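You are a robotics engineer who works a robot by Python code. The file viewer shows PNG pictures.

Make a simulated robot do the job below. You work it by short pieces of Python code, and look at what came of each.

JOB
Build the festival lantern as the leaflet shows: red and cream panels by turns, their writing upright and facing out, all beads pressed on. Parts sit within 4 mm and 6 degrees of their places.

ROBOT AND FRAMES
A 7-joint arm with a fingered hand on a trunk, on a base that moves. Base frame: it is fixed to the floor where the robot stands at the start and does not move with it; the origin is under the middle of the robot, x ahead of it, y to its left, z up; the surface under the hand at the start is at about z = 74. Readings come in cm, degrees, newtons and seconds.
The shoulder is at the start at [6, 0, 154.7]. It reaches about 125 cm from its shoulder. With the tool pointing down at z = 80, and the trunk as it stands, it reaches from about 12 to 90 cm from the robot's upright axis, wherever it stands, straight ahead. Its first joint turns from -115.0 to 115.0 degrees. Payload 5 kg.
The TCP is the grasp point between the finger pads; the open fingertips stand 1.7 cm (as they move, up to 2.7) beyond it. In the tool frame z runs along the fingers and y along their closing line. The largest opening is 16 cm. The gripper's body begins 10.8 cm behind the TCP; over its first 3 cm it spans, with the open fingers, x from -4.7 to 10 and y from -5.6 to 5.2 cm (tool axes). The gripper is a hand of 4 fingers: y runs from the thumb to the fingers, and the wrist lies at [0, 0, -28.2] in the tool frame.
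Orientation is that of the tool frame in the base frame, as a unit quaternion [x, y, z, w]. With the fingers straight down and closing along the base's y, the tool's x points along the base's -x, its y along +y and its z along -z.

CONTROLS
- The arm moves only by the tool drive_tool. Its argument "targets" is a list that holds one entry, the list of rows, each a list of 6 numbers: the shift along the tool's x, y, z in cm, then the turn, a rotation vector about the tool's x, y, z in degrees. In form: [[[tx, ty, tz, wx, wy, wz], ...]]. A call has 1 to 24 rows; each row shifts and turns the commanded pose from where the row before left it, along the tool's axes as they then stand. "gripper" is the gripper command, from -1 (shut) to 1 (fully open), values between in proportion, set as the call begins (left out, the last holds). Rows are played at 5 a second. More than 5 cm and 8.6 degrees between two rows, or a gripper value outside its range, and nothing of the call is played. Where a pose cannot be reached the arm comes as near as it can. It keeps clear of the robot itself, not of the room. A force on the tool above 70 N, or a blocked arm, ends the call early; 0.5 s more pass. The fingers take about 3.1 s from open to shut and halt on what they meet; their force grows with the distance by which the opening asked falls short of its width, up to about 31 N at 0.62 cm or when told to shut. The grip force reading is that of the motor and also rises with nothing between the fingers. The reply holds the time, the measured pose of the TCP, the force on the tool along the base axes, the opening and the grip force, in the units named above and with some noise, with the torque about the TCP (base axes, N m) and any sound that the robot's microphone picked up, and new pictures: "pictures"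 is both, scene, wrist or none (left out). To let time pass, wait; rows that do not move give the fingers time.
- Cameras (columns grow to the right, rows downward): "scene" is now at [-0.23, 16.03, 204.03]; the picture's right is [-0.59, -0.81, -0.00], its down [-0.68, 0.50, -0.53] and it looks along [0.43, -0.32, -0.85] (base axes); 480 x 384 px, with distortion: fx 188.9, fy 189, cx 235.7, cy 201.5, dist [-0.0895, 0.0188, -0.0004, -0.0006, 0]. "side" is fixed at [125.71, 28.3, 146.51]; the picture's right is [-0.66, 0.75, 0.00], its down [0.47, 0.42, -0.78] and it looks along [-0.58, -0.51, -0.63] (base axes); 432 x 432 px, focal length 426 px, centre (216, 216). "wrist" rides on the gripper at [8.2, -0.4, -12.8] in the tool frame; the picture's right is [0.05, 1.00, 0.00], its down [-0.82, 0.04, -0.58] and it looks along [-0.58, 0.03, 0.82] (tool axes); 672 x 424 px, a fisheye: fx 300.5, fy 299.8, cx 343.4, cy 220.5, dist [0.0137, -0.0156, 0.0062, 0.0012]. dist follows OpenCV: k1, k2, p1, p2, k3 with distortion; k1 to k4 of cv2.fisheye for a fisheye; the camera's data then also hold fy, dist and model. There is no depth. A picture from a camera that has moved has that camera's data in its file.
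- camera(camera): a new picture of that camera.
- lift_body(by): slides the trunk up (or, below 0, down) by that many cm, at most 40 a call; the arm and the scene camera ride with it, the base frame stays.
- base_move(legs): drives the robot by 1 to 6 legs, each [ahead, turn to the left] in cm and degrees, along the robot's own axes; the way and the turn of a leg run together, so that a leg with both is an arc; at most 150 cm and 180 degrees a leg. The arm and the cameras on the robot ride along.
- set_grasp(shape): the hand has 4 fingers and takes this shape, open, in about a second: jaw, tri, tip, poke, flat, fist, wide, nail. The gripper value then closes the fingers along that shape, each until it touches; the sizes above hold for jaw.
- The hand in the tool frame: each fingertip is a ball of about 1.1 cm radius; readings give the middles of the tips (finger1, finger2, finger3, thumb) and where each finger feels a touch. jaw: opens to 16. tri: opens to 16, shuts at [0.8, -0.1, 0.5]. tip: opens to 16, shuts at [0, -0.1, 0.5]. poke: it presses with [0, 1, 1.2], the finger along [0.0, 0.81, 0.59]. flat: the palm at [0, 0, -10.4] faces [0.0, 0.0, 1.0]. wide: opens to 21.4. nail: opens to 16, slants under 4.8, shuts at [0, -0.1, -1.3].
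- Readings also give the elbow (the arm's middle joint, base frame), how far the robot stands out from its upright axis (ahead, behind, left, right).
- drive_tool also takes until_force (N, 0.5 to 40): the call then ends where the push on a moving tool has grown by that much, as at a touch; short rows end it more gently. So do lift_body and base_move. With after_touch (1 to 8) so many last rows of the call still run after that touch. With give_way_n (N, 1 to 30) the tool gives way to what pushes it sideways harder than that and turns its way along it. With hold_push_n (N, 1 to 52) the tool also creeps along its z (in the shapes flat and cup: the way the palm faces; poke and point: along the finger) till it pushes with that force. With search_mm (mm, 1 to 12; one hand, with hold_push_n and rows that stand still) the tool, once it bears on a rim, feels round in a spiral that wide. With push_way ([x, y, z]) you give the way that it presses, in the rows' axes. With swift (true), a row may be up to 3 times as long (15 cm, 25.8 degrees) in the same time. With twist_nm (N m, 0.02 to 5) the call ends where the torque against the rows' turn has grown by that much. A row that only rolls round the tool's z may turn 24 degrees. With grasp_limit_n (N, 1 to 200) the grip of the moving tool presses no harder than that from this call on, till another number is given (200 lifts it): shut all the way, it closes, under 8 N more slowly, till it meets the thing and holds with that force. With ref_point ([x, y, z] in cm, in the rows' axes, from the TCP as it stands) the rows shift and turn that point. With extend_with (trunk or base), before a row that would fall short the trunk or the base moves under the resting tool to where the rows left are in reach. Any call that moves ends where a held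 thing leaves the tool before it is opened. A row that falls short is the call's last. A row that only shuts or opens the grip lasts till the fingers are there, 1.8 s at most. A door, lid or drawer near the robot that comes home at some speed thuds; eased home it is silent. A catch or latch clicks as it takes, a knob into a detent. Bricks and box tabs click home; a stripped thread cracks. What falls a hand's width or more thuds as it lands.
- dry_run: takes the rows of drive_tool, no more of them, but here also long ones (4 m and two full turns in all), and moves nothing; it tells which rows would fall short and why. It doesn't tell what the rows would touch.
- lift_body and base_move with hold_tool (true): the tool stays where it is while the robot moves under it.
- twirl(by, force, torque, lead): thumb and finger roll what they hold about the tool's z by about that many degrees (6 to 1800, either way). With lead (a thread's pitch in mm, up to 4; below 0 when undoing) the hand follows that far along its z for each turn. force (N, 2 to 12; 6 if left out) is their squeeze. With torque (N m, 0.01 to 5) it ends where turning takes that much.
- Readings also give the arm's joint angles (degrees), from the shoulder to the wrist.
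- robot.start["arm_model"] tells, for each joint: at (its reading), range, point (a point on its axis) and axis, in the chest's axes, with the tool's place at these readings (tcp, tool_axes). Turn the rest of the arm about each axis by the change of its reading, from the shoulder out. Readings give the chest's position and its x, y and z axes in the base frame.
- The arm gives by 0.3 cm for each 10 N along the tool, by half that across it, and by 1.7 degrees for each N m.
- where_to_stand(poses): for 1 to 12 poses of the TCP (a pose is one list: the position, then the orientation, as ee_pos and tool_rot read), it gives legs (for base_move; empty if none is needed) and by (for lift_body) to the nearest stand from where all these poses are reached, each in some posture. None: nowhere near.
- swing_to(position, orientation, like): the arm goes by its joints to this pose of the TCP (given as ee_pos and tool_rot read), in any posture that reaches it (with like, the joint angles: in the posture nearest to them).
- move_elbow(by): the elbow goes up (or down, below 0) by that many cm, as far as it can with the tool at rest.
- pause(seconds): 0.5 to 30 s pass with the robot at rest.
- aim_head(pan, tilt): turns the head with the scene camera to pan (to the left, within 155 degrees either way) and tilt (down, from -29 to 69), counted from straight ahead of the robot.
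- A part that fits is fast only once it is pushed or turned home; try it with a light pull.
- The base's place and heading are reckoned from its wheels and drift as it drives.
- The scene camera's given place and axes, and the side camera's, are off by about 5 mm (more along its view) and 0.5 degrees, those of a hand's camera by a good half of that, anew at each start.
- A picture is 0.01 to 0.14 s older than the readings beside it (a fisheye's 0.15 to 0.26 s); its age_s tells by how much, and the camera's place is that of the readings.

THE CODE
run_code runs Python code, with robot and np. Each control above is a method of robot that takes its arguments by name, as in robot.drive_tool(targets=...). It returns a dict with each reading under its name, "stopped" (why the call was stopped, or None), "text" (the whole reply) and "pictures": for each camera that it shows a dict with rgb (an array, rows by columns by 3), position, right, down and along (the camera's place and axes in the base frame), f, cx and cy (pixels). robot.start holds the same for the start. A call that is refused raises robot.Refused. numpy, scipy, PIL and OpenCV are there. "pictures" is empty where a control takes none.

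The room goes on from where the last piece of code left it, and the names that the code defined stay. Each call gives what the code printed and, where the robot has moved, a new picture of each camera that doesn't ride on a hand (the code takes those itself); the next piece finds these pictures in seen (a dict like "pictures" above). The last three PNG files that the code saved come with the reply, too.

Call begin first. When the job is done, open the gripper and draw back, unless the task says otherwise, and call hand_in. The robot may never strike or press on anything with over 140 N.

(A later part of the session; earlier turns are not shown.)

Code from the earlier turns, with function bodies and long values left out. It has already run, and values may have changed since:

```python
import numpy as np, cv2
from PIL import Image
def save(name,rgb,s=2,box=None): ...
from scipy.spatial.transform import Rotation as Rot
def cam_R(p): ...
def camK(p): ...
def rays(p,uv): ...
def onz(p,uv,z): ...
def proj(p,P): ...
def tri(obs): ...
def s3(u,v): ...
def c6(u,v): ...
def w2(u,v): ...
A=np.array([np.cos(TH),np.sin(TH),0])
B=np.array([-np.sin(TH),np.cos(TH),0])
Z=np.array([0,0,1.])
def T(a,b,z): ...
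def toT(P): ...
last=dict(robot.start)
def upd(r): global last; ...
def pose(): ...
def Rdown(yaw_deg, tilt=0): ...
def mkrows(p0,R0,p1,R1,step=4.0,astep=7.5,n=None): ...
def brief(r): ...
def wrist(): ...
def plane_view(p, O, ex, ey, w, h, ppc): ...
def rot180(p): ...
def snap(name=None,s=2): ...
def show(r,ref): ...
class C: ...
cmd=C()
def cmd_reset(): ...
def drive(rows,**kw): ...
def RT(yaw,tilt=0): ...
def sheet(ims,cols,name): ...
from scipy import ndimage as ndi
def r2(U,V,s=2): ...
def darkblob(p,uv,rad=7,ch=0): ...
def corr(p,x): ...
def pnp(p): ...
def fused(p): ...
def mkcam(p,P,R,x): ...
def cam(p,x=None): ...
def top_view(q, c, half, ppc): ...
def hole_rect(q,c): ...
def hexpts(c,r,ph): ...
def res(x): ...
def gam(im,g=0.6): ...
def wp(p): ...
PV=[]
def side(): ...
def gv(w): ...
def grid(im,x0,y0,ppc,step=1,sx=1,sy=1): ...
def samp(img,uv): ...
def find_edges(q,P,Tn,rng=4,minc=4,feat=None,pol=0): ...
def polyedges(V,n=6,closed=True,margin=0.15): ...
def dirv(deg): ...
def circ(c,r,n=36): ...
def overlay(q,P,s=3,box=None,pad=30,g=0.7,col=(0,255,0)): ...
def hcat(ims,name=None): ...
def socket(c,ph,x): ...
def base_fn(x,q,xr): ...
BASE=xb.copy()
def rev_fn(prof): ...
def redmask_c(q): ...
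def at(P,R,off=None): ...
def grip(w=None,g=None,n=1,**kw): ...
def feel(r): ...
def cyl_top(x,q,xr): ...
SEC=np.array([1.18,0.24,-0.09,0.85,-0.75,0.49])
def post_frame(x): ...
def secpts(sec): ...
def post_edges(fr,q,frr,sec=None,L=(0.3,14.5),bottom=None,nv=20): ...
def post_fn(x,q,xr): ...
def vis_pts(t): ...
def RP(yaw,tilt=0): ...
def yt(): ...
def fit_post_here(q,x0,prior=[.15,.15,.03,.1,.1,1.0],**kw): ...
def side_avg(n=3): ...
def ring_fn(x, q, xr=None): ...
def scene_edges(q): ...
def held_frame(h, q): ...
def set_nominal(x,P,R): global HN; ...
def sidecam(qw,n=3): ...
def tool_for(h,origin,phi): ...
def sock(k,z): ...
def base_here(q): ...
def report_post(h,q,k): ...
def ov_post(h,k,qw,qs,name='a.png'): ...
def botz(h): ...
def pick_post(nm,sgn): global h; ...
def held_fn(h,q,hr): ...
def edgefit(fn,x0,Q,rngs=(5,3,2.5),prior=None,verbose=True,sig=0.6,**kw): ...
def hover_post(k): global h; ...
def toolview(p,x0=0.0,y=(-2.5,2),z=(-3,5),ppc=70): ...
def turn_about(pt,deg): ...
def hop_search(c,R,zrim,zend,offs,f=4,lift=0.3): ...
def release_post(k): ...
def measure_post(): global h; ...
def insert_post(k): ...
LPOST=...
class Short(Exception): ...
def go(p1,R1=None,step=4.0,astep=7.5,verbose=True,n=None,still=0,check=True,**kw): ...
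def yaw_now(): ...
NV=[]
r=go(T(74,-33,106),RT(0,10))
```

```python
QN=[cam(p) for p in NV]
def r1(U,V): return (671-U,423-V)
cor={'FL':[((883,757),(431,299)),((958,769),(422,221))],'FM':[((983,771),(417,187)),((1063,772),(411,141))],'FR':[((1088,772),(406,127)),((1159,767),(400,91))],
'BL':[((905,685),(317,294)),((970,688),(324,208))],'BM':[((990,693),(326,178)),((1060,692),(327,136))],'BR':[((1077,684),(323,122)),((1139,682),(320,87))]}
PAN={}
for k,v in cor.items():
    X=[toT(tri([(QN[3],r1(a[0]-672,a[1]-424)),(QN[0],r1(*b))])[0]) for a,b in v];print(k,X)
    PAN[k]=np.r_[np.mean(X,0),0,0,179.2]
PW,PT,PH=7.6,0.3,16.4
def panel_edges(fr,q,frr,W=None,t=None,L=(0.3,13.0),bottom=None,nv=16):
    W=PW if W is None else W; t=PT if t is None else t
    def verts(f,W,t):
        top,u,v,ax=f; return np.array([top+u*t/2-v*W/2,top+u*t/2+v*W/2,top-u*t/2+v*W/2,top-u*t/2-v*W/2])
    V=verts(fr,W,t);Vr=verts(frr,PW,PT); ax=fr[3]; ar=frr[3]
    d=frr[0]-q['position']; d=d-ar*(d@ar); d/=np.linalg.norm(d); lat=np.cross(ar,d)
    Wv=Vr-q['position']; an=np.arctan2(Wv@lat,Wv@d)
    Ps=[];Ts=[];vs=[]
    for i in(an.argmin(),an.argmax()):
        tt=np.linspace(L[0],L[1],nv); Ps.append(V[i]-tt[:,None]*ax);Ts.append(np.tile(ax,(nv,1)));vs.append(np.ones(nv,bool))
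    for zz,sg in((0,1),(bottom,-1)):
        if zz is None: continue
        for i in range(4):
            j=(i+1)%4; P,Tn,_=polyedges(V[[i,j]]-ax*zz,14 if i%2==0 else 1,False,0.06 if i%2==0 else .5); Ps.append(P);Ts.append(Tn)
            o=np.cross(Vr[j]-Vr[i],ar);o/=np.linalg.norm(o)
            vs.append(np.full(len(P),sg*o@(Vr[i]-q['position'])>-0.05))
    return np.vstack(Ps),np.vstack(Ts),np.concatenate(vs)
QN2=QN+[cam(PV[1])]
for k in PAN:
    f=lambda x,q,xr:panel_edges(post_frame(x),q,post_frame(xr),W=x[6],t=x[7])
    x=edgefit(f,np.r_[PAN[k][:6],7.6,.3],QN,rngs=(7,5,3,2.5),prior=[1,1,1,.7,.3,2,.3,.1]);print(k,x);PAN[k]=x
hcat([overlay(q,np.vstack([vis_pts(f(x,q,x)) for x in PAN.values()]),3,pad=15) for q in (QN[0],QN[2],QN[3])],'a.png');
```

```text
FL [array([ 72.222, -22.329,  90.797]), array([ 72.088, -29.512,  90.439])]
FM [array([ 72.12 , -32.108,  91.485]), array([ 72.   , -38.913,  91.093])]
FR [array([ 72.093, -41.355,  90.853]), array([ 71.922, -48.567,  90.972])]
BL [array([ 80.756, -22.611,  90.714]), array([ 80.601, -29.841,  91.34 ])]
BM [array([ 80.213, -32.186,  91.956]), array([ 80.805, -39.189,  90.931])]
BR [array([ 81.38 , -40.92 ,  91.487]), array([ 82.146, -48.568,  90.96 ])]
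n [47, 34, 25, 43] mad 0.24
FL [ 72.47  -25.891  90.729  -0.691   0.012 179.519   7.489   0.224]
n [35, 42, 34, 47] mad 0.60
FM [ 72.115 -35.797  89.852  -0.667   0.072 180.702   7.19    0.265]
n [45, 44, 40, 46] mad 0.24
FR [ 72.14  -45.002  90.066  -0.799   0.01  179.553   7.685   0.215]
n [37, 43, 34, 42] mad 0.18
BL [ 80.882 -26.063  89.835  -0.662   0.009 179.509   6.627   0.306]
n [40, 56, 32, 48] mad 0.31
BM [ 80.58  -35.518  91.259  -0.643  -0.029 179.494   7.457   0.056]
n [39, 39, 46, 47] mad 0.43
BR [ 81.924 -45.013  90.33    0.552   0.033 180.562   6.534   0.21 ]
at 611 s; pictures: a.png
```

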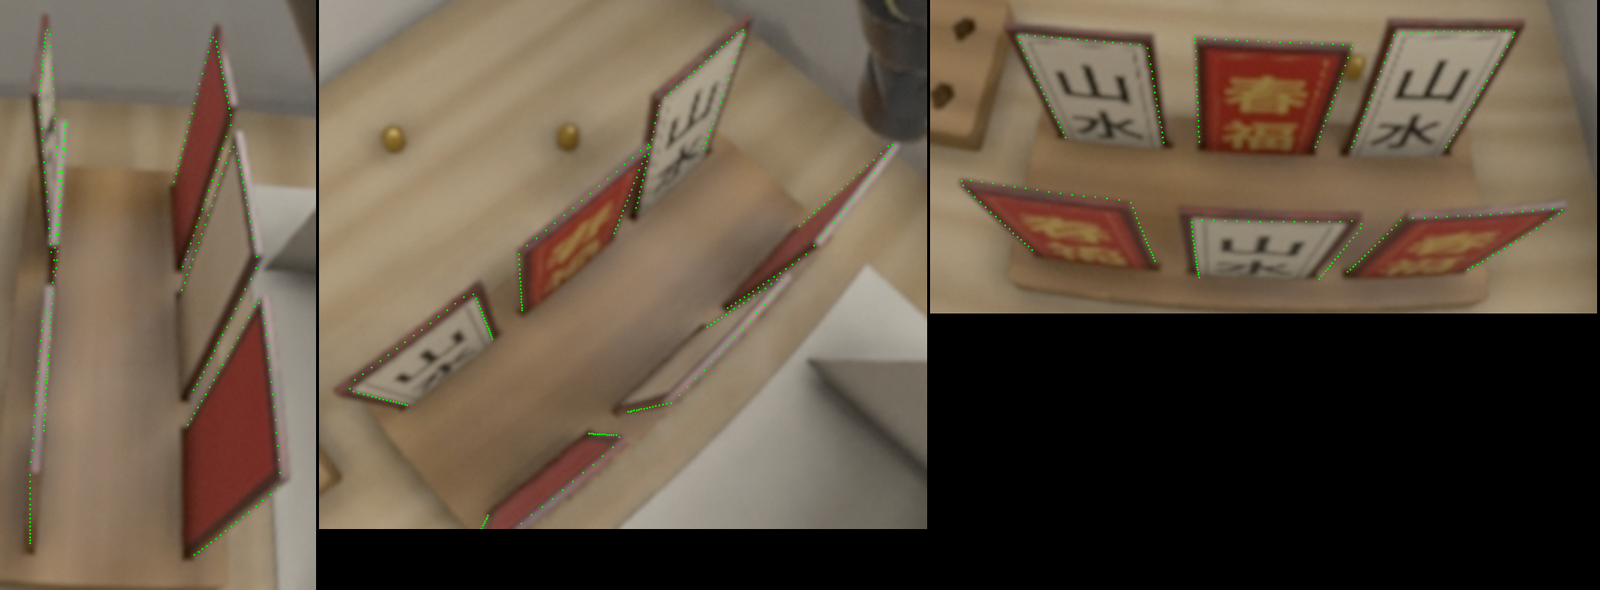

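```python
def find_edges(q,P,Tn,rng=4,minc=4,feat=None,pol=0,ctr=None):
    uv=proj(q,P); t=proj(q,P+Tn*0.02)-uv; t/=np.linalg.norm(t,axis=1)[:,None]+1e-12
    nrm=np.c_[t[:,1],-t[:,0]]; ss=np.arange(-rng,rng+.01,0.25)
    if pol:
        c=proj(q,P.mean(0) if ctr is None else ctr)[0]; nrm*=np.sign(((uv-c)*nrm).sum(1))[:,None]
    if 'sm' not in q: q['sm']=ndi.gaussian_filter(q['rgb'].astype(float),(0.7,0.7,0))
    im=q['sm'] if feat is None else feat(q['sm'])[...,None]
    G=uv[:,None,:]+ss[None,:,None]*nrm[:,None,:]
    d=np.stack([samp(im[...,c],G+0.75*nrm[:,None,:])-samp(im[...,c],G-0.75*nrm[:,None,:]) for c in range(im.shape[2])],-1)
    g=np.linalg.norm(d,axis=-1) if pol==0 else np.maximum(pol*d[...,0],0)
    i=g.argmax(1); gm=g.max(1)
    w=np.maximum(g-0.7*gm[:,None],0)*(abs(ss[None,:]-ss[i][:,None])<=2); off=(w*ss).sum(1)/(w.sum(1)+1e-9)
    h,wd=q['rgb'].shape[:2]
    ok=(gm>minc)&(i>1)&(i<len(ss)-2)&(uv[:,0]>6)&(uv[:,0]<wd-6)&(uv[:,1]>6)&(uv[:,1]<h-6)
    return uv+nrm*off[:,None],nrm,ok
fy=lambda im:1.5*im[...,1]-0.5*im[...,2]
for k,a,b,ln in [('FL',72.4,-25.95,-.67),('FM',72.25,-35.5,-.67),('FR',72.1,-45,-.67),('BL',80.85,-26.05,-.67),('BM',80.65,-35.55,-.67),('BR',81.9,-45.05,.6)]:
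    x=edgefit(f,[a,b,91.1,ln,0,179.3,7.55,.25],QN,rngs=(4,3,2.5),prior=[.3,.3,.3,.3,.1,1,.2,.05],feat=fy,pol=1);print(k,x);PAN[k]=x
r=go(T(78,-15,108),RT(-60,0))
r=go(T(59,21,106),RT(-90,0))
GV=[]
r=go(T(58.9,22.5,93),RT(-90,-5),step=2,until_force=4);GV.append(snap())
r=go(T(59,21,106),RT(-90,0))
q=cam(GV[0]);print(toT(q['position']))
S4,ph4=sock(4,94.8)
im=gam(top_view(q,S4,2,200),.55)
V=secpts(SEC);V=S4+V[:,:1]*dirv(ph4)+V[:,1:]*dirv(ph4+90)
tp=lambda P:(int(400-200*(P-S4)@B),int(400-200*(P-S4)@A))
for v_ in V: cv2.circle(im,tp(v_),3,(0,255,0),-1)
for kk in(3,5): cv2.line(im,tp(S4),tp(sock(kk,94.8)[0]),(0,255,255),1)
Image.fromarray(im).save('a.png')
```

```text
n [47, 34, 25, 47] mad 0.23
FL [ 72.469 -25.895  90.755  -0.691   0.006 179.433   7.48    0.214]
n [40, 45, 34, 48] mad 0.26
FM [ 72.352 -35.459  90.71   -0.612   0.021 179.619   7.601   0.253]
n [45, 47, 42, 46] mad 0.34
FR [ 72.192 -44.997  90.454  -0.662   0.015 179.575   7.632   0.211]
n [3, 37, 48, 47] mad 0.25
BL [ 80.81  -26.04   90.971  -0.652  -0.01  179.335   7.582   0.257]
n [32, 32, 31, 48] mad 0.44
BM [ 80.574 -35.522  91.186  -0.683  -0.01  178.881   7.397   0.185]
n [38, 36, 44, 47] mad 0.47
BR [ 82.184 -45.063  90.992   0.651   0.004 178.462   7.5     0.282]
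T[ 77.837 -15.115 107.91 ] F[1.3, 1.2, 0.8] gap 15.93 grip 0.0 errT[-0.163 -0.115 -0.09 ] ang 0.22 j[36 50 -25 102 34 36 -79] 
T[ 59.054  21.03  106.03 ] F[-1.0, 0.1, -0.2] gap 15.93 grip 0.1 errT[0.054 0.03  0.03 ] ang 0.49 j[2 40 -18 135 60 13 -43] 
T[58.918 22.486 92.81 ] F[0.6, -0.2, -0.8] gap 15.93 grip 0.0 errT[ 0.018 -0.014 -0.19 ] ang 0.18 j[38 58 18 129 60 -12 -54] 
T[ 59.083  21.096 106.04 ] F[0.3, -0.7, -0.1] gap 15.93 grip 0.0 errT[0.083 0.096 0.04 ] ang 0.40 j[4 39 -16 135 57 12 -40] 
[ 58.44   29.772 106.532]
at 624 s; pictures: scene, side, a.png
```

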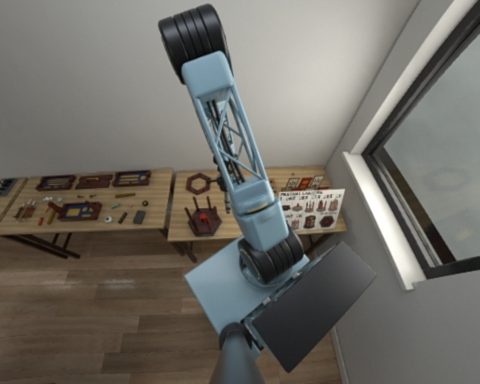

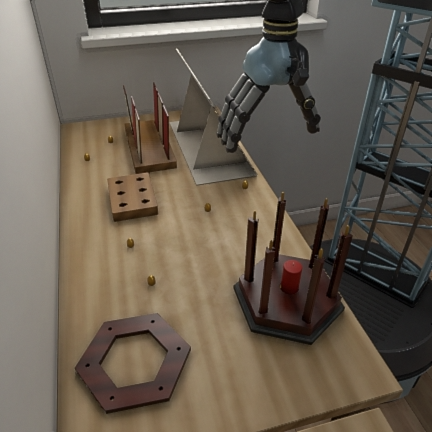

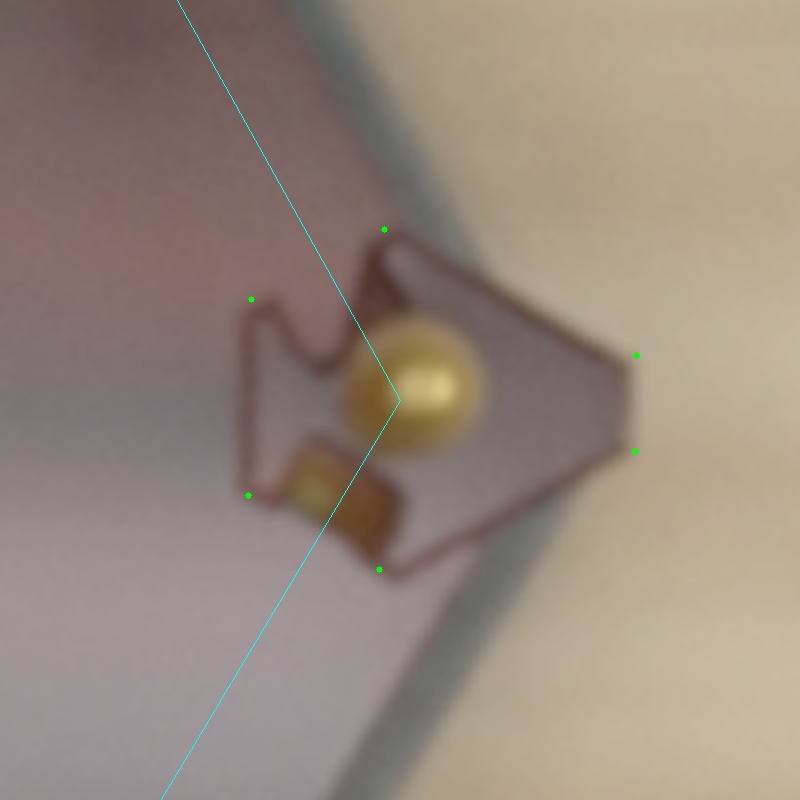

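```python
PW,PT=7.56,0.26
ROLLP=Rot.from_euler('x',-4.5,degrees=True)
def RJ(yaw): return RT(yaw,0)*ROLLP
PINP=np.array([0,0.0,0.5])
def pan_fn(x,q,xr): return panel_edges(post_frame(x),q,post_frame(xr))
for k,a,b,ln in [('FL',72.45,-25.93,-.66),('FM',72.33,-35.46,-.66),('FR',72.2,-45,-.66),('BL',80.8,-26.04,-.66),('BM',80.63,-35.53,-.66),('BR',82.15,-45.06,.65)]:
    PAN[k]=np.array([a,b,90.95,ln,0,179.3])
x=PAN['FL'];Rg=RJ(-90.7)
Pp=T(x[0]-x[3]/15,x[1],89.95)
r=go(T(78,-8,108),RJ(-90),gripper=gv(2.4),still=8)
r=go(at(T(76,x[1],106),Rg,PINP),Rg)
r=go(at(Pp+Z*6+A*1,Rg,PINP),Rg,step=2,until_force=4)
r=go(at(Pp+Z*2.5,Rg,PINP),Rg,step=1,until_force=3)
q=cam(snap());y=edgefit(pan_fn,x,[q],rngs=(3,2.5),prior=[.15,.1,.1,.15,.03,.5],feat=fy,pol=1);print(y,toT(q['P']+q['R'].apply(PINP)),last['fingertips'])
Image.fromarray(overlay(q,vis_pts(pan_fn(y,q,y)),4,pad=70)).save('a.png')
```

```text
T[ 78.114  -7.958 108.08 ] F[0.0, -0.4, 0.2] gap 2.29 grip 0.1 errT[0.114 0.042 0.08 ] ang 0.12 j[30 48 -25 109 43 29 -53] 
T[ 76.042 -26.044 106.54 ] F[0.0, 0.3, 0.6] gap 2.36 grip 0.1 errT[ 0.081 -0.114  0.042] ang 0.29 j[46 53 -26 100 43 34 -65] 
T[ 73.432 -25.861  96.24 ] F[0.8, 0.2, 0.0] gap 2.36 grip 0.0 errT[-0.022  0.068 -0.208] ang 0.25 j[52 60 -18 100 47 24 -71] 
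T[ 72.404 -26.091  92.99 ] F[0.2, 1.1, -0.3] gap 2.36 grip 0.1 errT[-0.05  -0.162  0.042] ang 0.29 j[54 62 -16 100 49 22 -74] 
n [23] mad 0.38
[ 72.415 -25.947  90.953  -0.725  -0.    179.455] [ 72.542 -26.009  92.405] [[3.01, 2.22, 0.58], [-0.05, 2.31, 0.59], [-2.94, 2.28, 0.56], [0.04, -2.38, 0.43]]
at 636 s; pictures: scene, side, a.png
```

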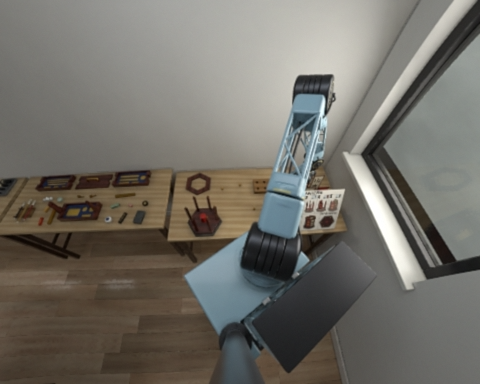

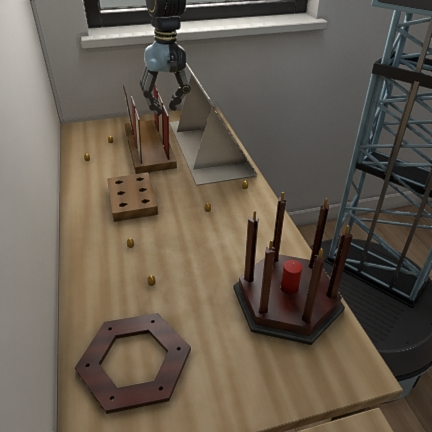

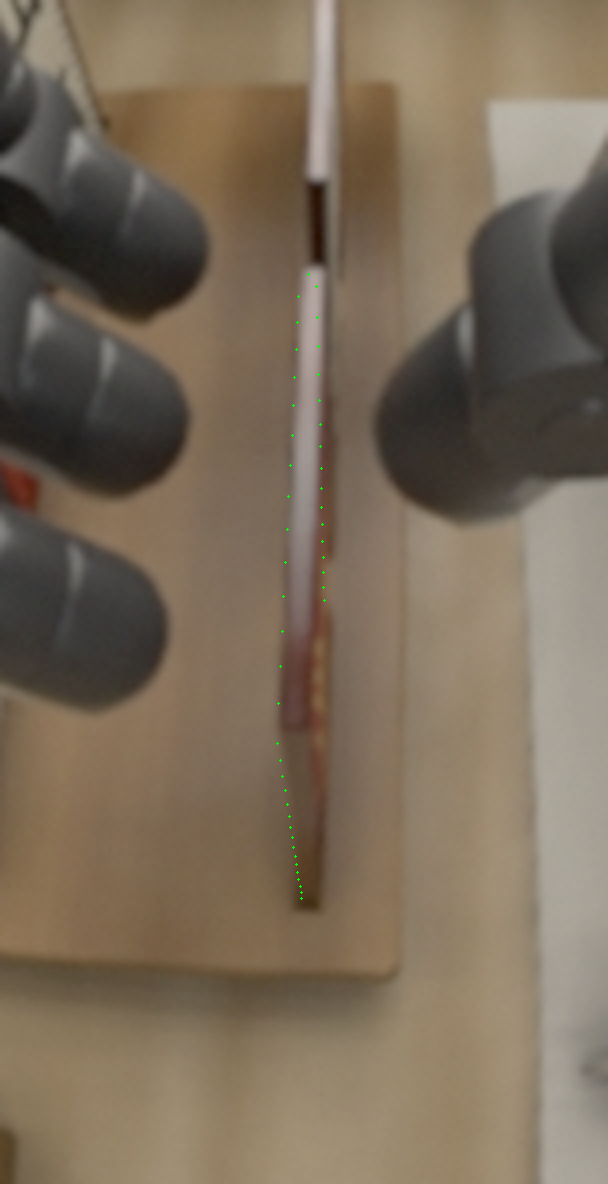

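```python
PT=0.33
r=go(at(Pp,Rg,PINP),Rg,step=0.6,until_force=3)
p0=snap()
r=grip(g=-1,n=5,grasp_limit_n=14);print(feel(r))
p1=snap()
r=go(cmd.p+Z*3,step=0.6,until_force=5)
p2=snap();print(feel(last))
hcat([gam(rot180(p))[120:400,270:400].repeat(3,0).repeat(3,1) for p in(p0,p1,p2)],'a.png');
```

```text
T[ 72.333 -25.923  90.52 ] F[-0.5, 0.1, -0.2] gap 2.36 grip 0.1 errT[-0.122  0.006  0.072] ang 0.20 j[55 65 -14 98 50 20 -75] 
{'stopped': None, 'mean force': [0.07, 0.05, 0.01], 'finger_gap': 0.1, 'grip_force': 14.2, 'fingertips': [[3.02, 1.0, 0.56], [-0.02, 0.98, 0.61], [-3.03, 0.95, 0.63], [-0.04, -1.17, 0.39]], 'touch': [[2.95, 0.21, 0.6], [-0.02, 0.24, 0.59], [-2.99, 0.25, 0.66], [0.09, -0.28, 0.37]]}
T[ 72.419 -25.892  93.47 ] F[-0.1, 0.1, 0.2] gap 0.11 grip 14.0 errT[-0.013  0.037  0.008] ang 0.20 j[54 62 -16 100 48 22 -74] 
{'stopped': None, 'mean force': [0.23, 0.07, 0.09], 'finger_gap': 0.11, 'grip_force': 14.4, 'fingertips': [[3.02, 1.0, 0.56], [-0.02, 0.98, 0.61], [-3.03, 0.95, 0.63], [-0.04, -1.17, 0.39]], 'touch': [[3.05, 0.2, 0.63], [-0.07, 0.13, 0.55], [-2.98, 0.18, 0.48], [0.05, -0.2, 0.48]]}
at 643 s; pictures: scene, side, a.png
```

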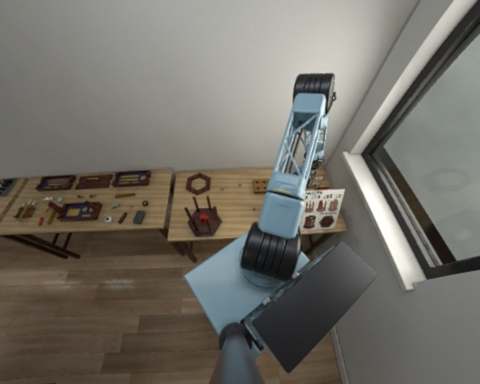

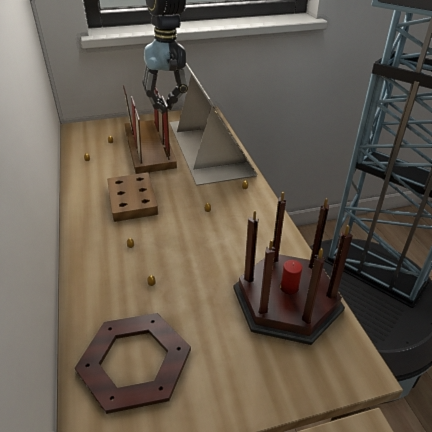

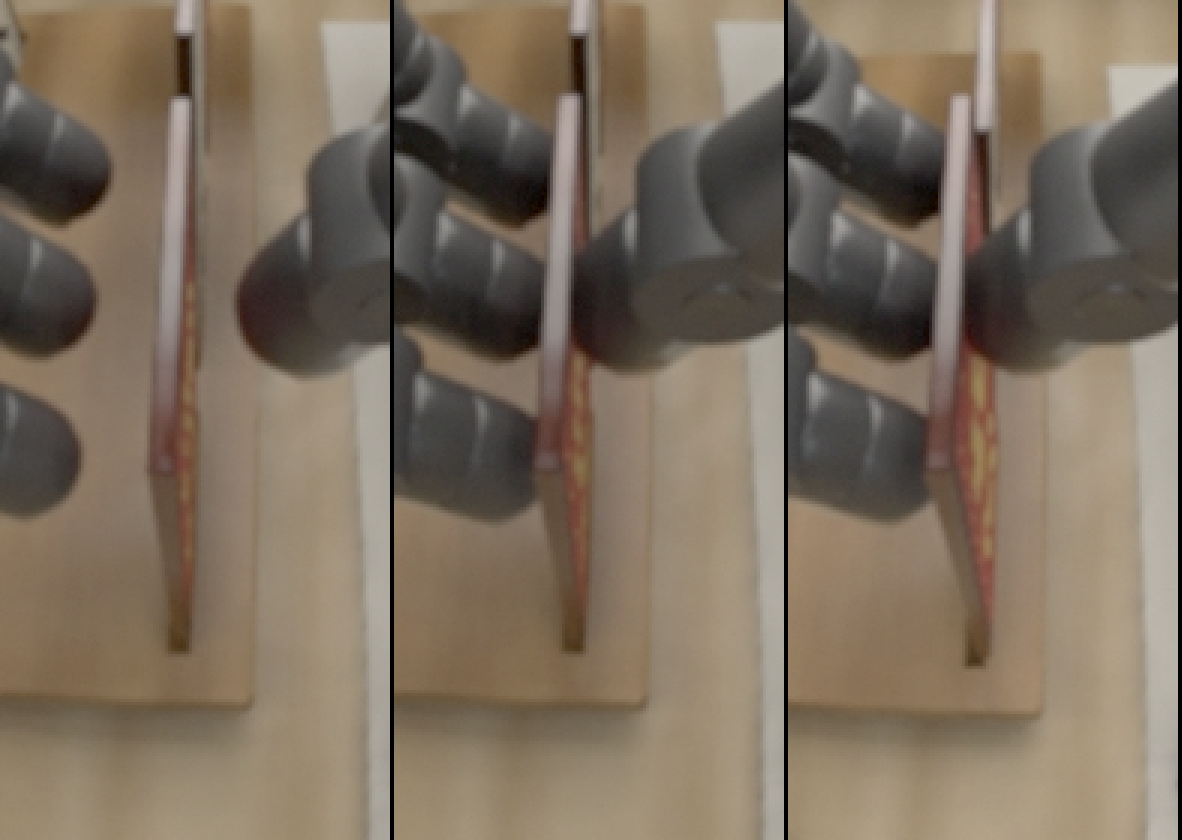

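```python
q1=cam(p1); h=np.r_[set_nominal(np.r_[x[0],x[1],90.95,0,0,179.3],q1['P'],q1['R']),16.3];print(h)
r=go(cmd.p+Z*4+A*2.5,step=1.5)
r=go(cmd.p+Z*14,step=2.5)
r=go(T(77,5,112),RJ(-50),step=3)
r=go(T(77,20,110),RJ(-10),step=3)
r=go(T(77,20,97),RJ(-10),step=3)
def hp_fn(h,q,hr):
    W=h[7] if len(h)>7 else None
    P,Tn,vis=panel_edges(held_frame(h,q),q,held_frame(hr,q),W=W,L=(3.0,h[6]-0.4),bottom=h[6],nv=24)
    vis=vis.copy()
    if q.get('side'): vis[48:78]=False
    return P,Tn,vis
qw=cam(snap()); qs=sidecam(qw)
hh=edgefit(hp_fn,np.r_[h,7.56],[qw,qs],rngs=(9,5,3,2.5),prior=[.15,.2,.15,3,1,1,.7,.2],feat=fy,pol=1);print(hh)
hcat([overlay(q,vis_pts(hp_fn(hh,q,hh)),s_,pad=20) for q,s_ in((qw,4),(qs,8))],'a.png');
```

```text
[-0.009  0.038 -0.565  0.     0.     0.    16.3  ]
T[ 75.017 -25.833  97.46 ] F[-0.2, -0.7, 0.0] gap 0.11 grip 14.0 errT[ 0.087  0.089 -0.003] ang 0.19 j[51 60 -19 98 46 26 -69] 
T[ 74.914 -25.839 111.32 ] F[0.4, 0.1, -0.4] gap 0.11 grip 13.6 errT[-0.029  0.07  -0.143] ang 0.19 j[44 48 -28 102 41 36 -64] 
T[ 76.865   5.262 112.06 ] F[-0.9, -0.7, -0.5] gap 0.11 grip 14.2 errT[-0.135  0.262  0.06 ] ang 0.39 j[25 40 -18 114 32 28 -74] 
T[ 76.89   19.961 109.85 ] F[0.0, -0.1, -0.4] gap 0.11 grip 13.9 errT[-0.11  -0.039 -0.15 ] ang 0.37 j[19 42 -8 112 21 26 -91] 
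T[77.059 19.844 97.09 ] F[-0.4, 0.4, -0.7] gap 0.11 grip 14.3 errT[ 0.059 -0.156  0.09 ] ang 0.36 j[23 55 -3 108 23 17 -94] 
n [58, 62] mad 0.11
[-0.091  0.073 -0.597 -0.004 -0.016  0.313 16.404  7.467]
at 652 s; pictures: scene, side, a.png
```

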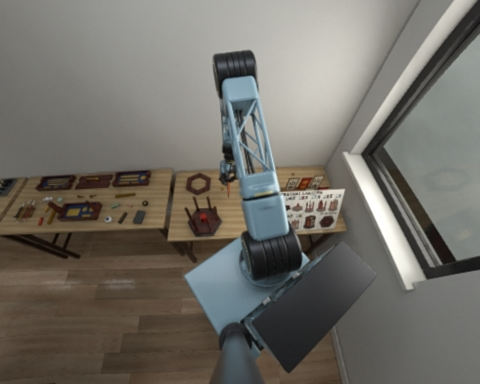

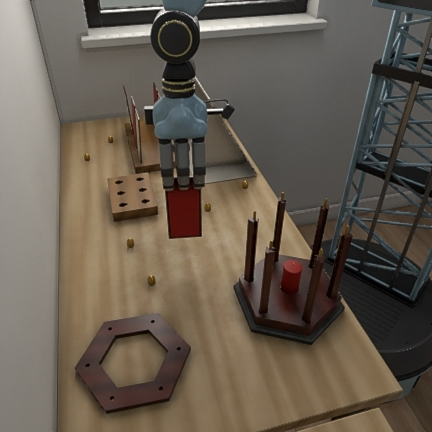

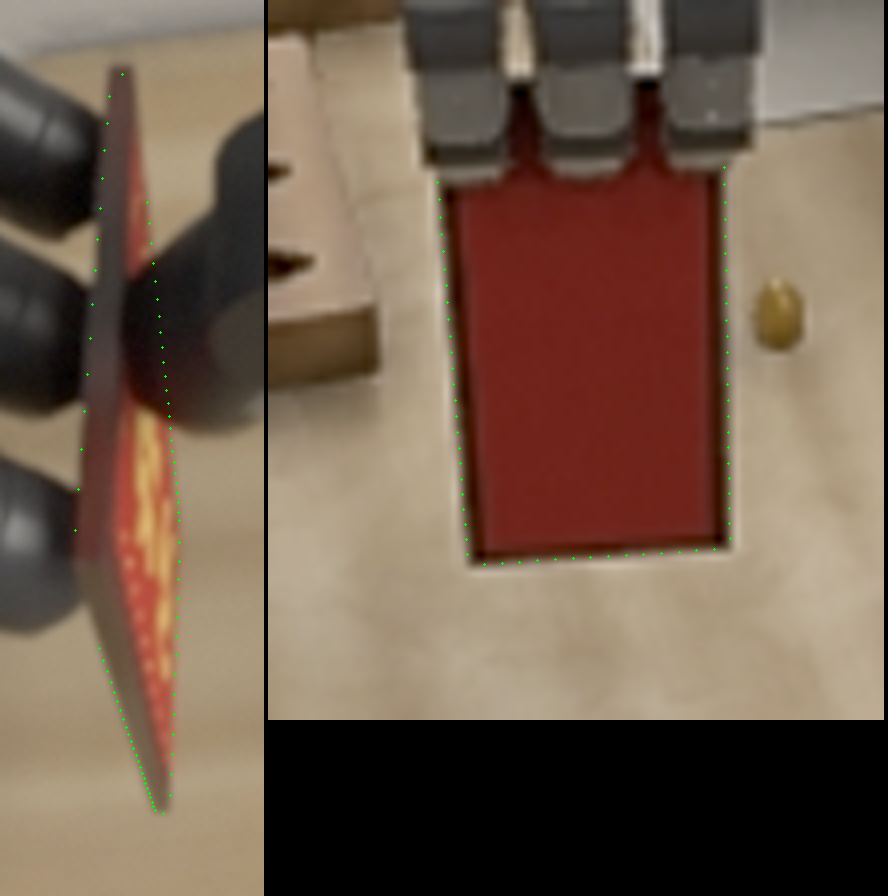

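```python
PW=7.48; h=hh[:7].copy(); ZT=94.8
def side_pose(j):
    # side between posts j and j+1
    p0=T(*LPOST[j][:3]);p1=T(*LPOST[(j+1)%6][:3]); ps=BASE[3]+30+60*j
    n0=sock(j,ZT)[0];n1=sock((j+1)%6,ZT)[0]
    return (0.35*(p0+p1)+0.15*(n0+n1))*[1,1,0],ps
def lantern_shift(q,ks):
    def f(y,q,yr):
        L=[post_edges(post_frame(LPOST[k]+np.r_[y,0,0,0,0]),q,post_frame(LPOST[k]+np.r_[yr,0,0,0,0]),L=(0.3,8),nv=10) for k in ks]
        return [np.concatenate([l[i] for l in L]) for i in range(3)]
    return edgefit(f,[0,0],[q],rngs=(3,2.5),prior=[.08,.08],verbose=False)
def report_panel(h,q,j):
    c,ps=side_pose(j); top,u,v,ax=held_frame(h,q); bot=top-ax*h[6]; d=bot-c
    sh=lantern_shift(q,range(6)); bb=base_here(q)-BASE[[0,1,3]]
    rel=(d-T(sh[0],sh[1],0))*[1,1,0]
    print('foot normal %.2f along %.2f z %.2f'%(d@dirv(ps),d@dirv(ps+90),d[2]),'lean %.2f %.2f'%(np.degrees(ax@dirv(ps)),np.degrees(ax@dirv(ps+90))),'yaw %.2f'%np.degrees(u@dirv(ps+90)),'posts',sh,'base',bb,'rel n %.2f al %.2f'%(rel@dirv(ps),rel@dirv(ps+90)))
    return rel
def ov_panel(h,j,qw,qs,name='a.png',dots=True):
    ims=[]
    for q,s_,w in((qw,9,24),(qs,14,14)):
        for k in(j,(j+1)%6):
            c=proj(q,T(*LPOST[k][:3])*0.9+0.1*(side_pose(j)[0]+Z*ZT))[0].astype(int)
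            P=vis_pts(hp_fn(h,q,h)) if dots else np.array([held_frame(h,q)[0]])
            ims.append(overlay(q,P,s_,box=(max(c[0]-w,0),max(c[1]-w-6,0),c[0]+w,c[1]+w+6),g=.6))
    hcat(ims,name)
def hover_panel(j,via=()):
    global h
    c,ps=side_pose(j); P,R=tool_for(h,c+Z*(97.4+h[6]),ps)
    go(cmd.p*[1,1,0]+Z*116.5,step=3,verbose=False)
    for yw in via: go(T(70,26,116.5),RJ(yw),verbose=False)
    go(P*[1,1,0]+Z*116.5,R,step=3,verbose=False)
    go(P,R,step=1.5)
    hm=h.copy()
    for it in range(4):
        qw=cam(snap())
        h=edgefit(hp_fn,hm,[qw],rngs=(4,3,2.5),prior=[.01,.04,.01,1,.03,.4,.01],verbose=False,feat=fy,pol=1); print('  dh',h-hm)
        d=report_panel(h,qw,j)
        if it==0:
            if np.linalg.norm(d)>0.4: break
            r=go(cmd.p-d*0.7-Z*2.1,step=0.4,until_force=2.5)
            if r['stopped']: break
        elif np.linalg.norm(d)<0.07 or it==3: break
        else: go(cmd.p-d*0.7,verbose=False)
    qs=sidecam(qw); ov_panel(h,j,qw,qs)
hover_panel(2)
```

```text
T[ 51.722  37.802 113.15 ] F[0.0, -0.7, -0.5] gap 0.09 grip 13.5 errT[ 0.034 -0.144 -0.052] ang 0.11 j[-32 31 -28 137 46 16 -3] 
  dh [-0.     0.001 -0.     0.283 -0.    -0.2    0.   ]
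foot normal 0.02 along 0.02 z 97.35 lean -0.24 0.06 yaw 0.34 posts [0.036 0.022] base [ 0.062 -0.02   0.035] rel n 0.05 al 0.04
T[ 51.809  37.834 111.04 ] F[-0.7, -1.0, 0.2] gap 0.09 grip 14.6 errT[ 0.075 -0.101 -0.048] ang 0.14 j[-29 34 -25 137 51 13 -8] 
  dh [-0.    -0.003 -0.     0.282  0.    -0.162  0.   ]
foot normal -0.09 along 0.03 z 95.29 lean -0.27 0.10 yaw 0.30 posts [0.056 0.07 ] base [ 0.067  0.061 -0.044] rel n -0.04 al 0.10
  dh [-0.001 -0.003 -0.     0.284 -0.    -0.167 -0.   ]
foot normal -0.10 along -0.00 z 95.27 lean -0.27 0.10 yaw 0.31 posts [0.065 0.075] base [0.069 0.059 0.018] rel n -0.04 al 0.07
  dh [-0.     0.001 -0.     0.274 -0.    -0.167 -0.   ]
foot normal 0.00 along -0.11 z 95.26 lean -0.33 0.11 yaw 0.26 posts [-0.024  0.081] base [-0.054  0.071  0.031] rel n -0.02 al -0.03
at 662 s; pictures: scene, side, a.png
```

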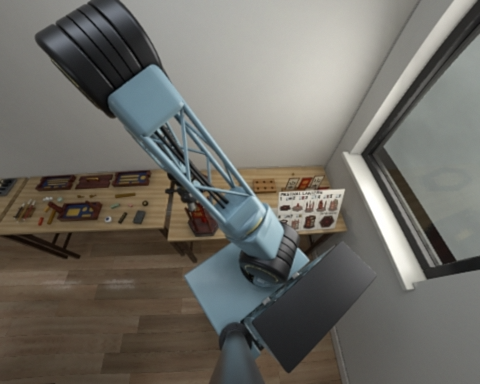

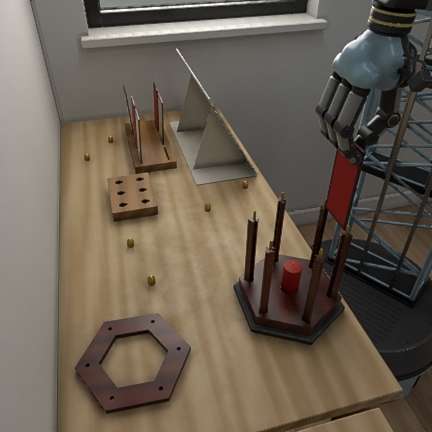

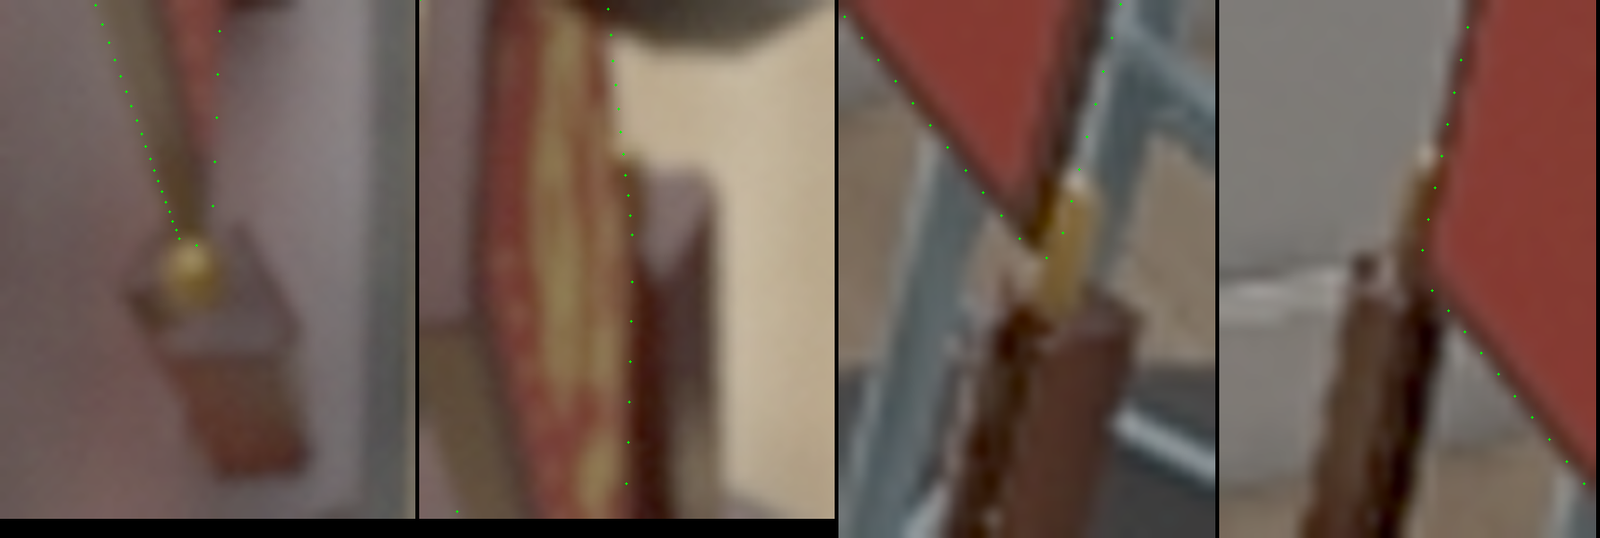

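```python
def footz(h):
    P,R=pose(); return (P+R.apply(h[:3]))[2]-h[6]
r=go(cmd.p-Z*2.5,step=0.2,until_force=3)
print('foot z',footz(h))
qw=cam(snap());print(last['mean force'],feel(last))
h2=edgefit(hp_fn,h,[qw],rngs=(4,3,2.5),prior=[.01,.04,.01,1,.03,.4,.01],verbose=False,feat=fy,pol=1);print(h2-h)
report_panel(h2,qw,2);qs=sidecam(qw);ov_panel(h2,2,qw,qs,dots=False)
```

```text
T[ 51.696  38.047 108.57 ] F[0.2, -1.1, 0.1] gap 0.09 grip 14.0 errT[-0.005  0.015 -0.008] ang 0.14 j[-24 36 -18 136 54 10 -11] 
foot z 92.76769924932822
[-0.2, 0.35, 0.1] {'stopped': None, 'mean force': [-0.2, 0.35, 0.1], 'finger_gap': 0.09, 'grip_force': 13.2, 'fingertips': [[3.02, 1.0, 0.56], [-0.02, 0.98, 0.61], [-3.03, 0.95, 0.63], [-0.04, -1.17, 0.39]], 'touch': [[3.02, 0.19, 0.54], [-0.11, 0.25, 0.44], [-2.95, 0.25, 0.45], [0.01, -0.19, 0.53]]}
[ 0.     0.012 -0.     0.515 -0.    -0.013 -0.   ]
foot normal 0.20 along -0.18 z 92.82 lean -0.88 0.14 yaw 0.28 posts [0.019 0.091] base [-0.024  0.095 -0.04 ] rel n 0.22 al -0.09
at 665 s; pictures: scene, side, a.png
```

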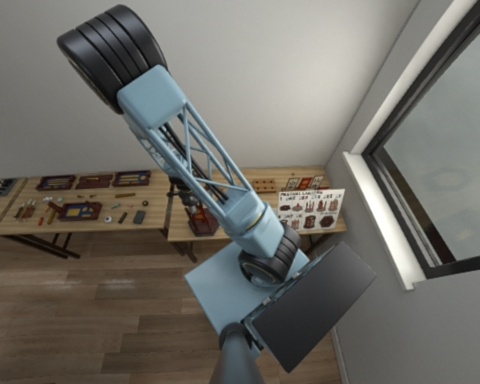

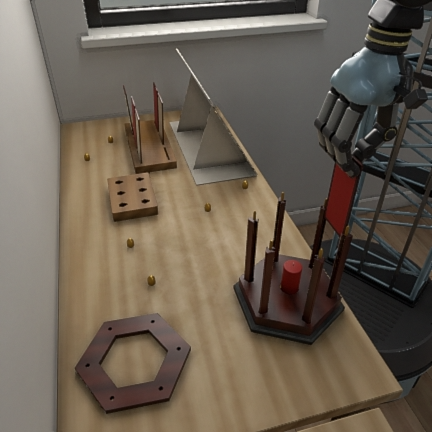

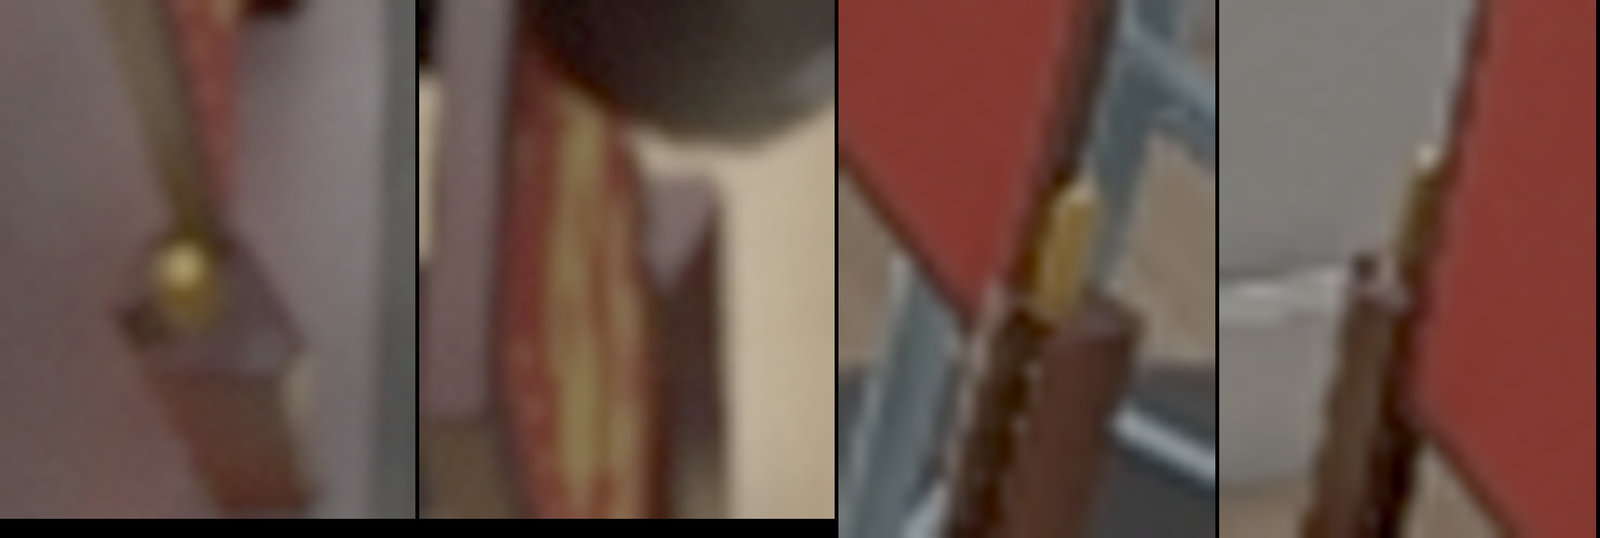

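```python
def slide_panel(j,ztcp=96.45):
    c,ps=side_pose(j); P,R=tool_for(h,c+Z*100,ps)
    for z in (104,100,97.5,ztcp):
        if z>=cmd.p[2]: continue
        tg=(0.5*cmd.p+0.5*P)*[1,1,0]+Z*z
        r=go(tg,step=0.45 if z>97 else 0.25,until_force=4)
        if r['stopped']: return False
    return True
ok=slide_panel(2)
p=snap('a.png');print(last['mean force'],feel(last),footz(h))
```

```text
T[ 51.706  37.994 103.95 ] F[0.7, -0.1, 0.1] gap 0.0 grip 13.9 errT[ 0.011  0.003 -0.05 ] ang 0.14 j[-13 41 -6 135 56 1 -15] 
T[ 51.722  37.968 100.18 ] F[-0.7, 0.9, 0.4] gap 0.0 grip 14.2 errT[ 0.029 -0.001  0.18 ] ang 0.10 j[-5 46 2 134 54 -6 -14] 
T[51.769 37.915 97.7  ] F[0.1, 0.6, 0.1] gap 0.0 grip 14.0 errT[ 0.074 -0.043  0.2  ] ang 0.10 j[-2 50 6 133 52 -9 -13] 
T[51.555 37.933 96.45 ] F[0.4, 0.6, -0.1] gap 0.0 grip 14.1 errT[-0.142 -0.017  0.   ] ang 0.11 j[-0 51 7 132 51 -11 -13] 
[-0.14, 0.03, -0.05] {'stopped': None, 'mean force': [-0.14, 0.03, -0.05], 'finger_gap': 0.0, 'grip_force': 14.1, 'fingertips': [[3.02, 1.0, 0.56], [-0.02, 0.98, 0.61], [-3.03, 0.95, 0.63], [-0.04, -1.17, 0.39]], 'touch': [[2.97, 0.06, 0.55], [-0.04, 0.17, 0.5], [-3.01, 0.21, 0.51], [-0.03, -0.21, 0.58]]} 80.65756630367265
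at 674 s; pictures: scene, side, a.png
```

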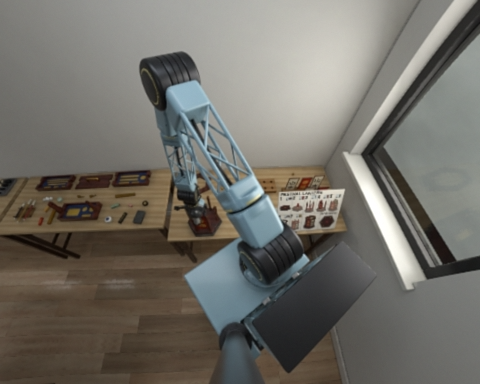

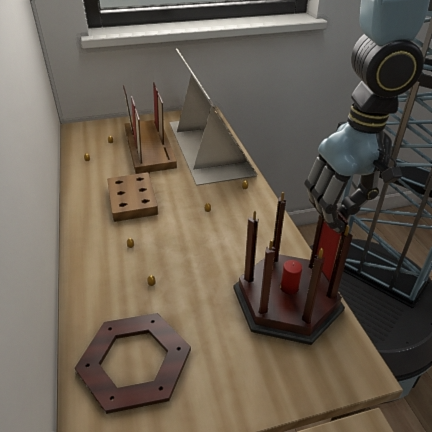

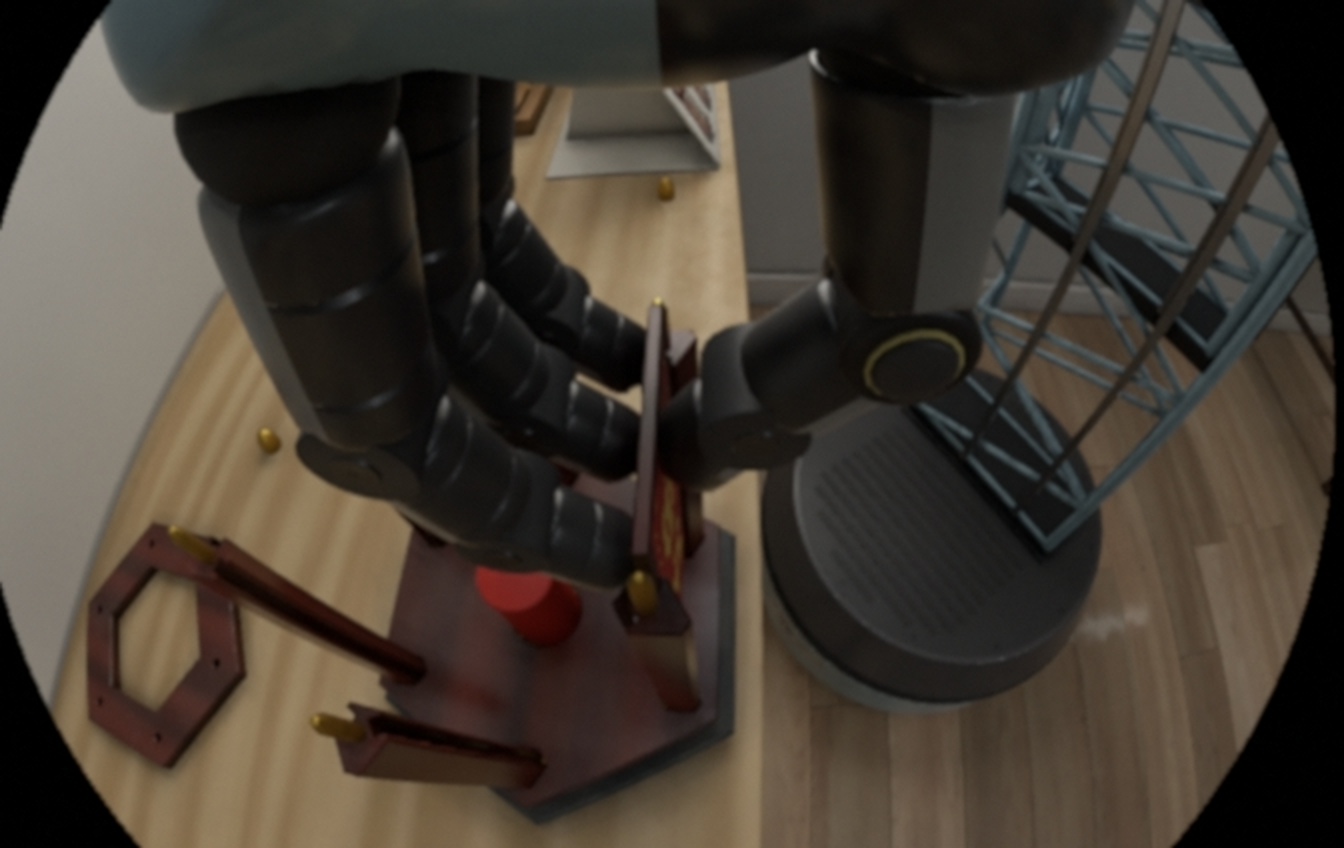

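```python
def check_panel(j,Q):
    c,ps=side_pose(j)
    def f(x,q,xr):
        top,u,v,ax=post_frame(np.r_[toT(c+dirv(ps)*x[0])[:2],x[1],0,0,ps])
        Ps=[];Ts=[]
        sg=1 if (c-q['position'])@u>0 else -1
        P,Tn,_=polyedges(np.array([top+sg*u*PT/2-v*3.2,top+sg*u*PT/2+v*3.2]),20,False,0)
        return P,Tn,np.ones(len(P),bool)
    return f
r=grip(1.6,n=3);print(r['text'][:700])
r=go(cmd.p+Z*6,step=1.5)
p=snap('a.png')
```

```text
t: 675.6
ee_pos: [63.84, 4.2, 96.46]
tool_rot: [0.879, 0.475, 0.02, 0.034]
wrist_force: [-0.6, 0.0, -0.4]
mean force: [-0.02, 0.04, -0.07]
wrist_torque: [0.02, 0.04, 0.01]
finger_gap: 1.46
grip_force: 0.0
shape: jaw
fingertips: [[2.99, 1.75, 0.7], [-0.03, 1.8, 0.62], [-2.99, 1.8, 0.56], [0.01, -2.11, 0.43]]
joint angles: [-0.3, 51.1, 7.1, 132.2, 50.7, -10.8, -12.6]
elbow: [60.55, 0.8, 170.88]
joints allow a turn about the tool's z of: [230.0, -310.0]
trunk travel left (down, up): [-78.1, 20.9]
robot x, y, heading: [13.36, 0.31, 0.2]
stands out: [58.7, 31.0, 35.0, 35.0]
chest position: [13.06, -0.0, 142.72]
chest axes: [[1.0, 0.0014, -0.0001], [-0.0014, 1.0, -0.0001], [0.0001, 0.0001, 1.0]]
h
T[ 51.614  38.101 102.36 ] F[0.2, 0.9, -0.2] gap 1.47 grip 0.1 errT[-0.066  0.153 -0.09 ] ang 0.21 j[-9 43 -2 135 54 -2 -14]
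at 677 s; pictures: scene, side, a.png
```

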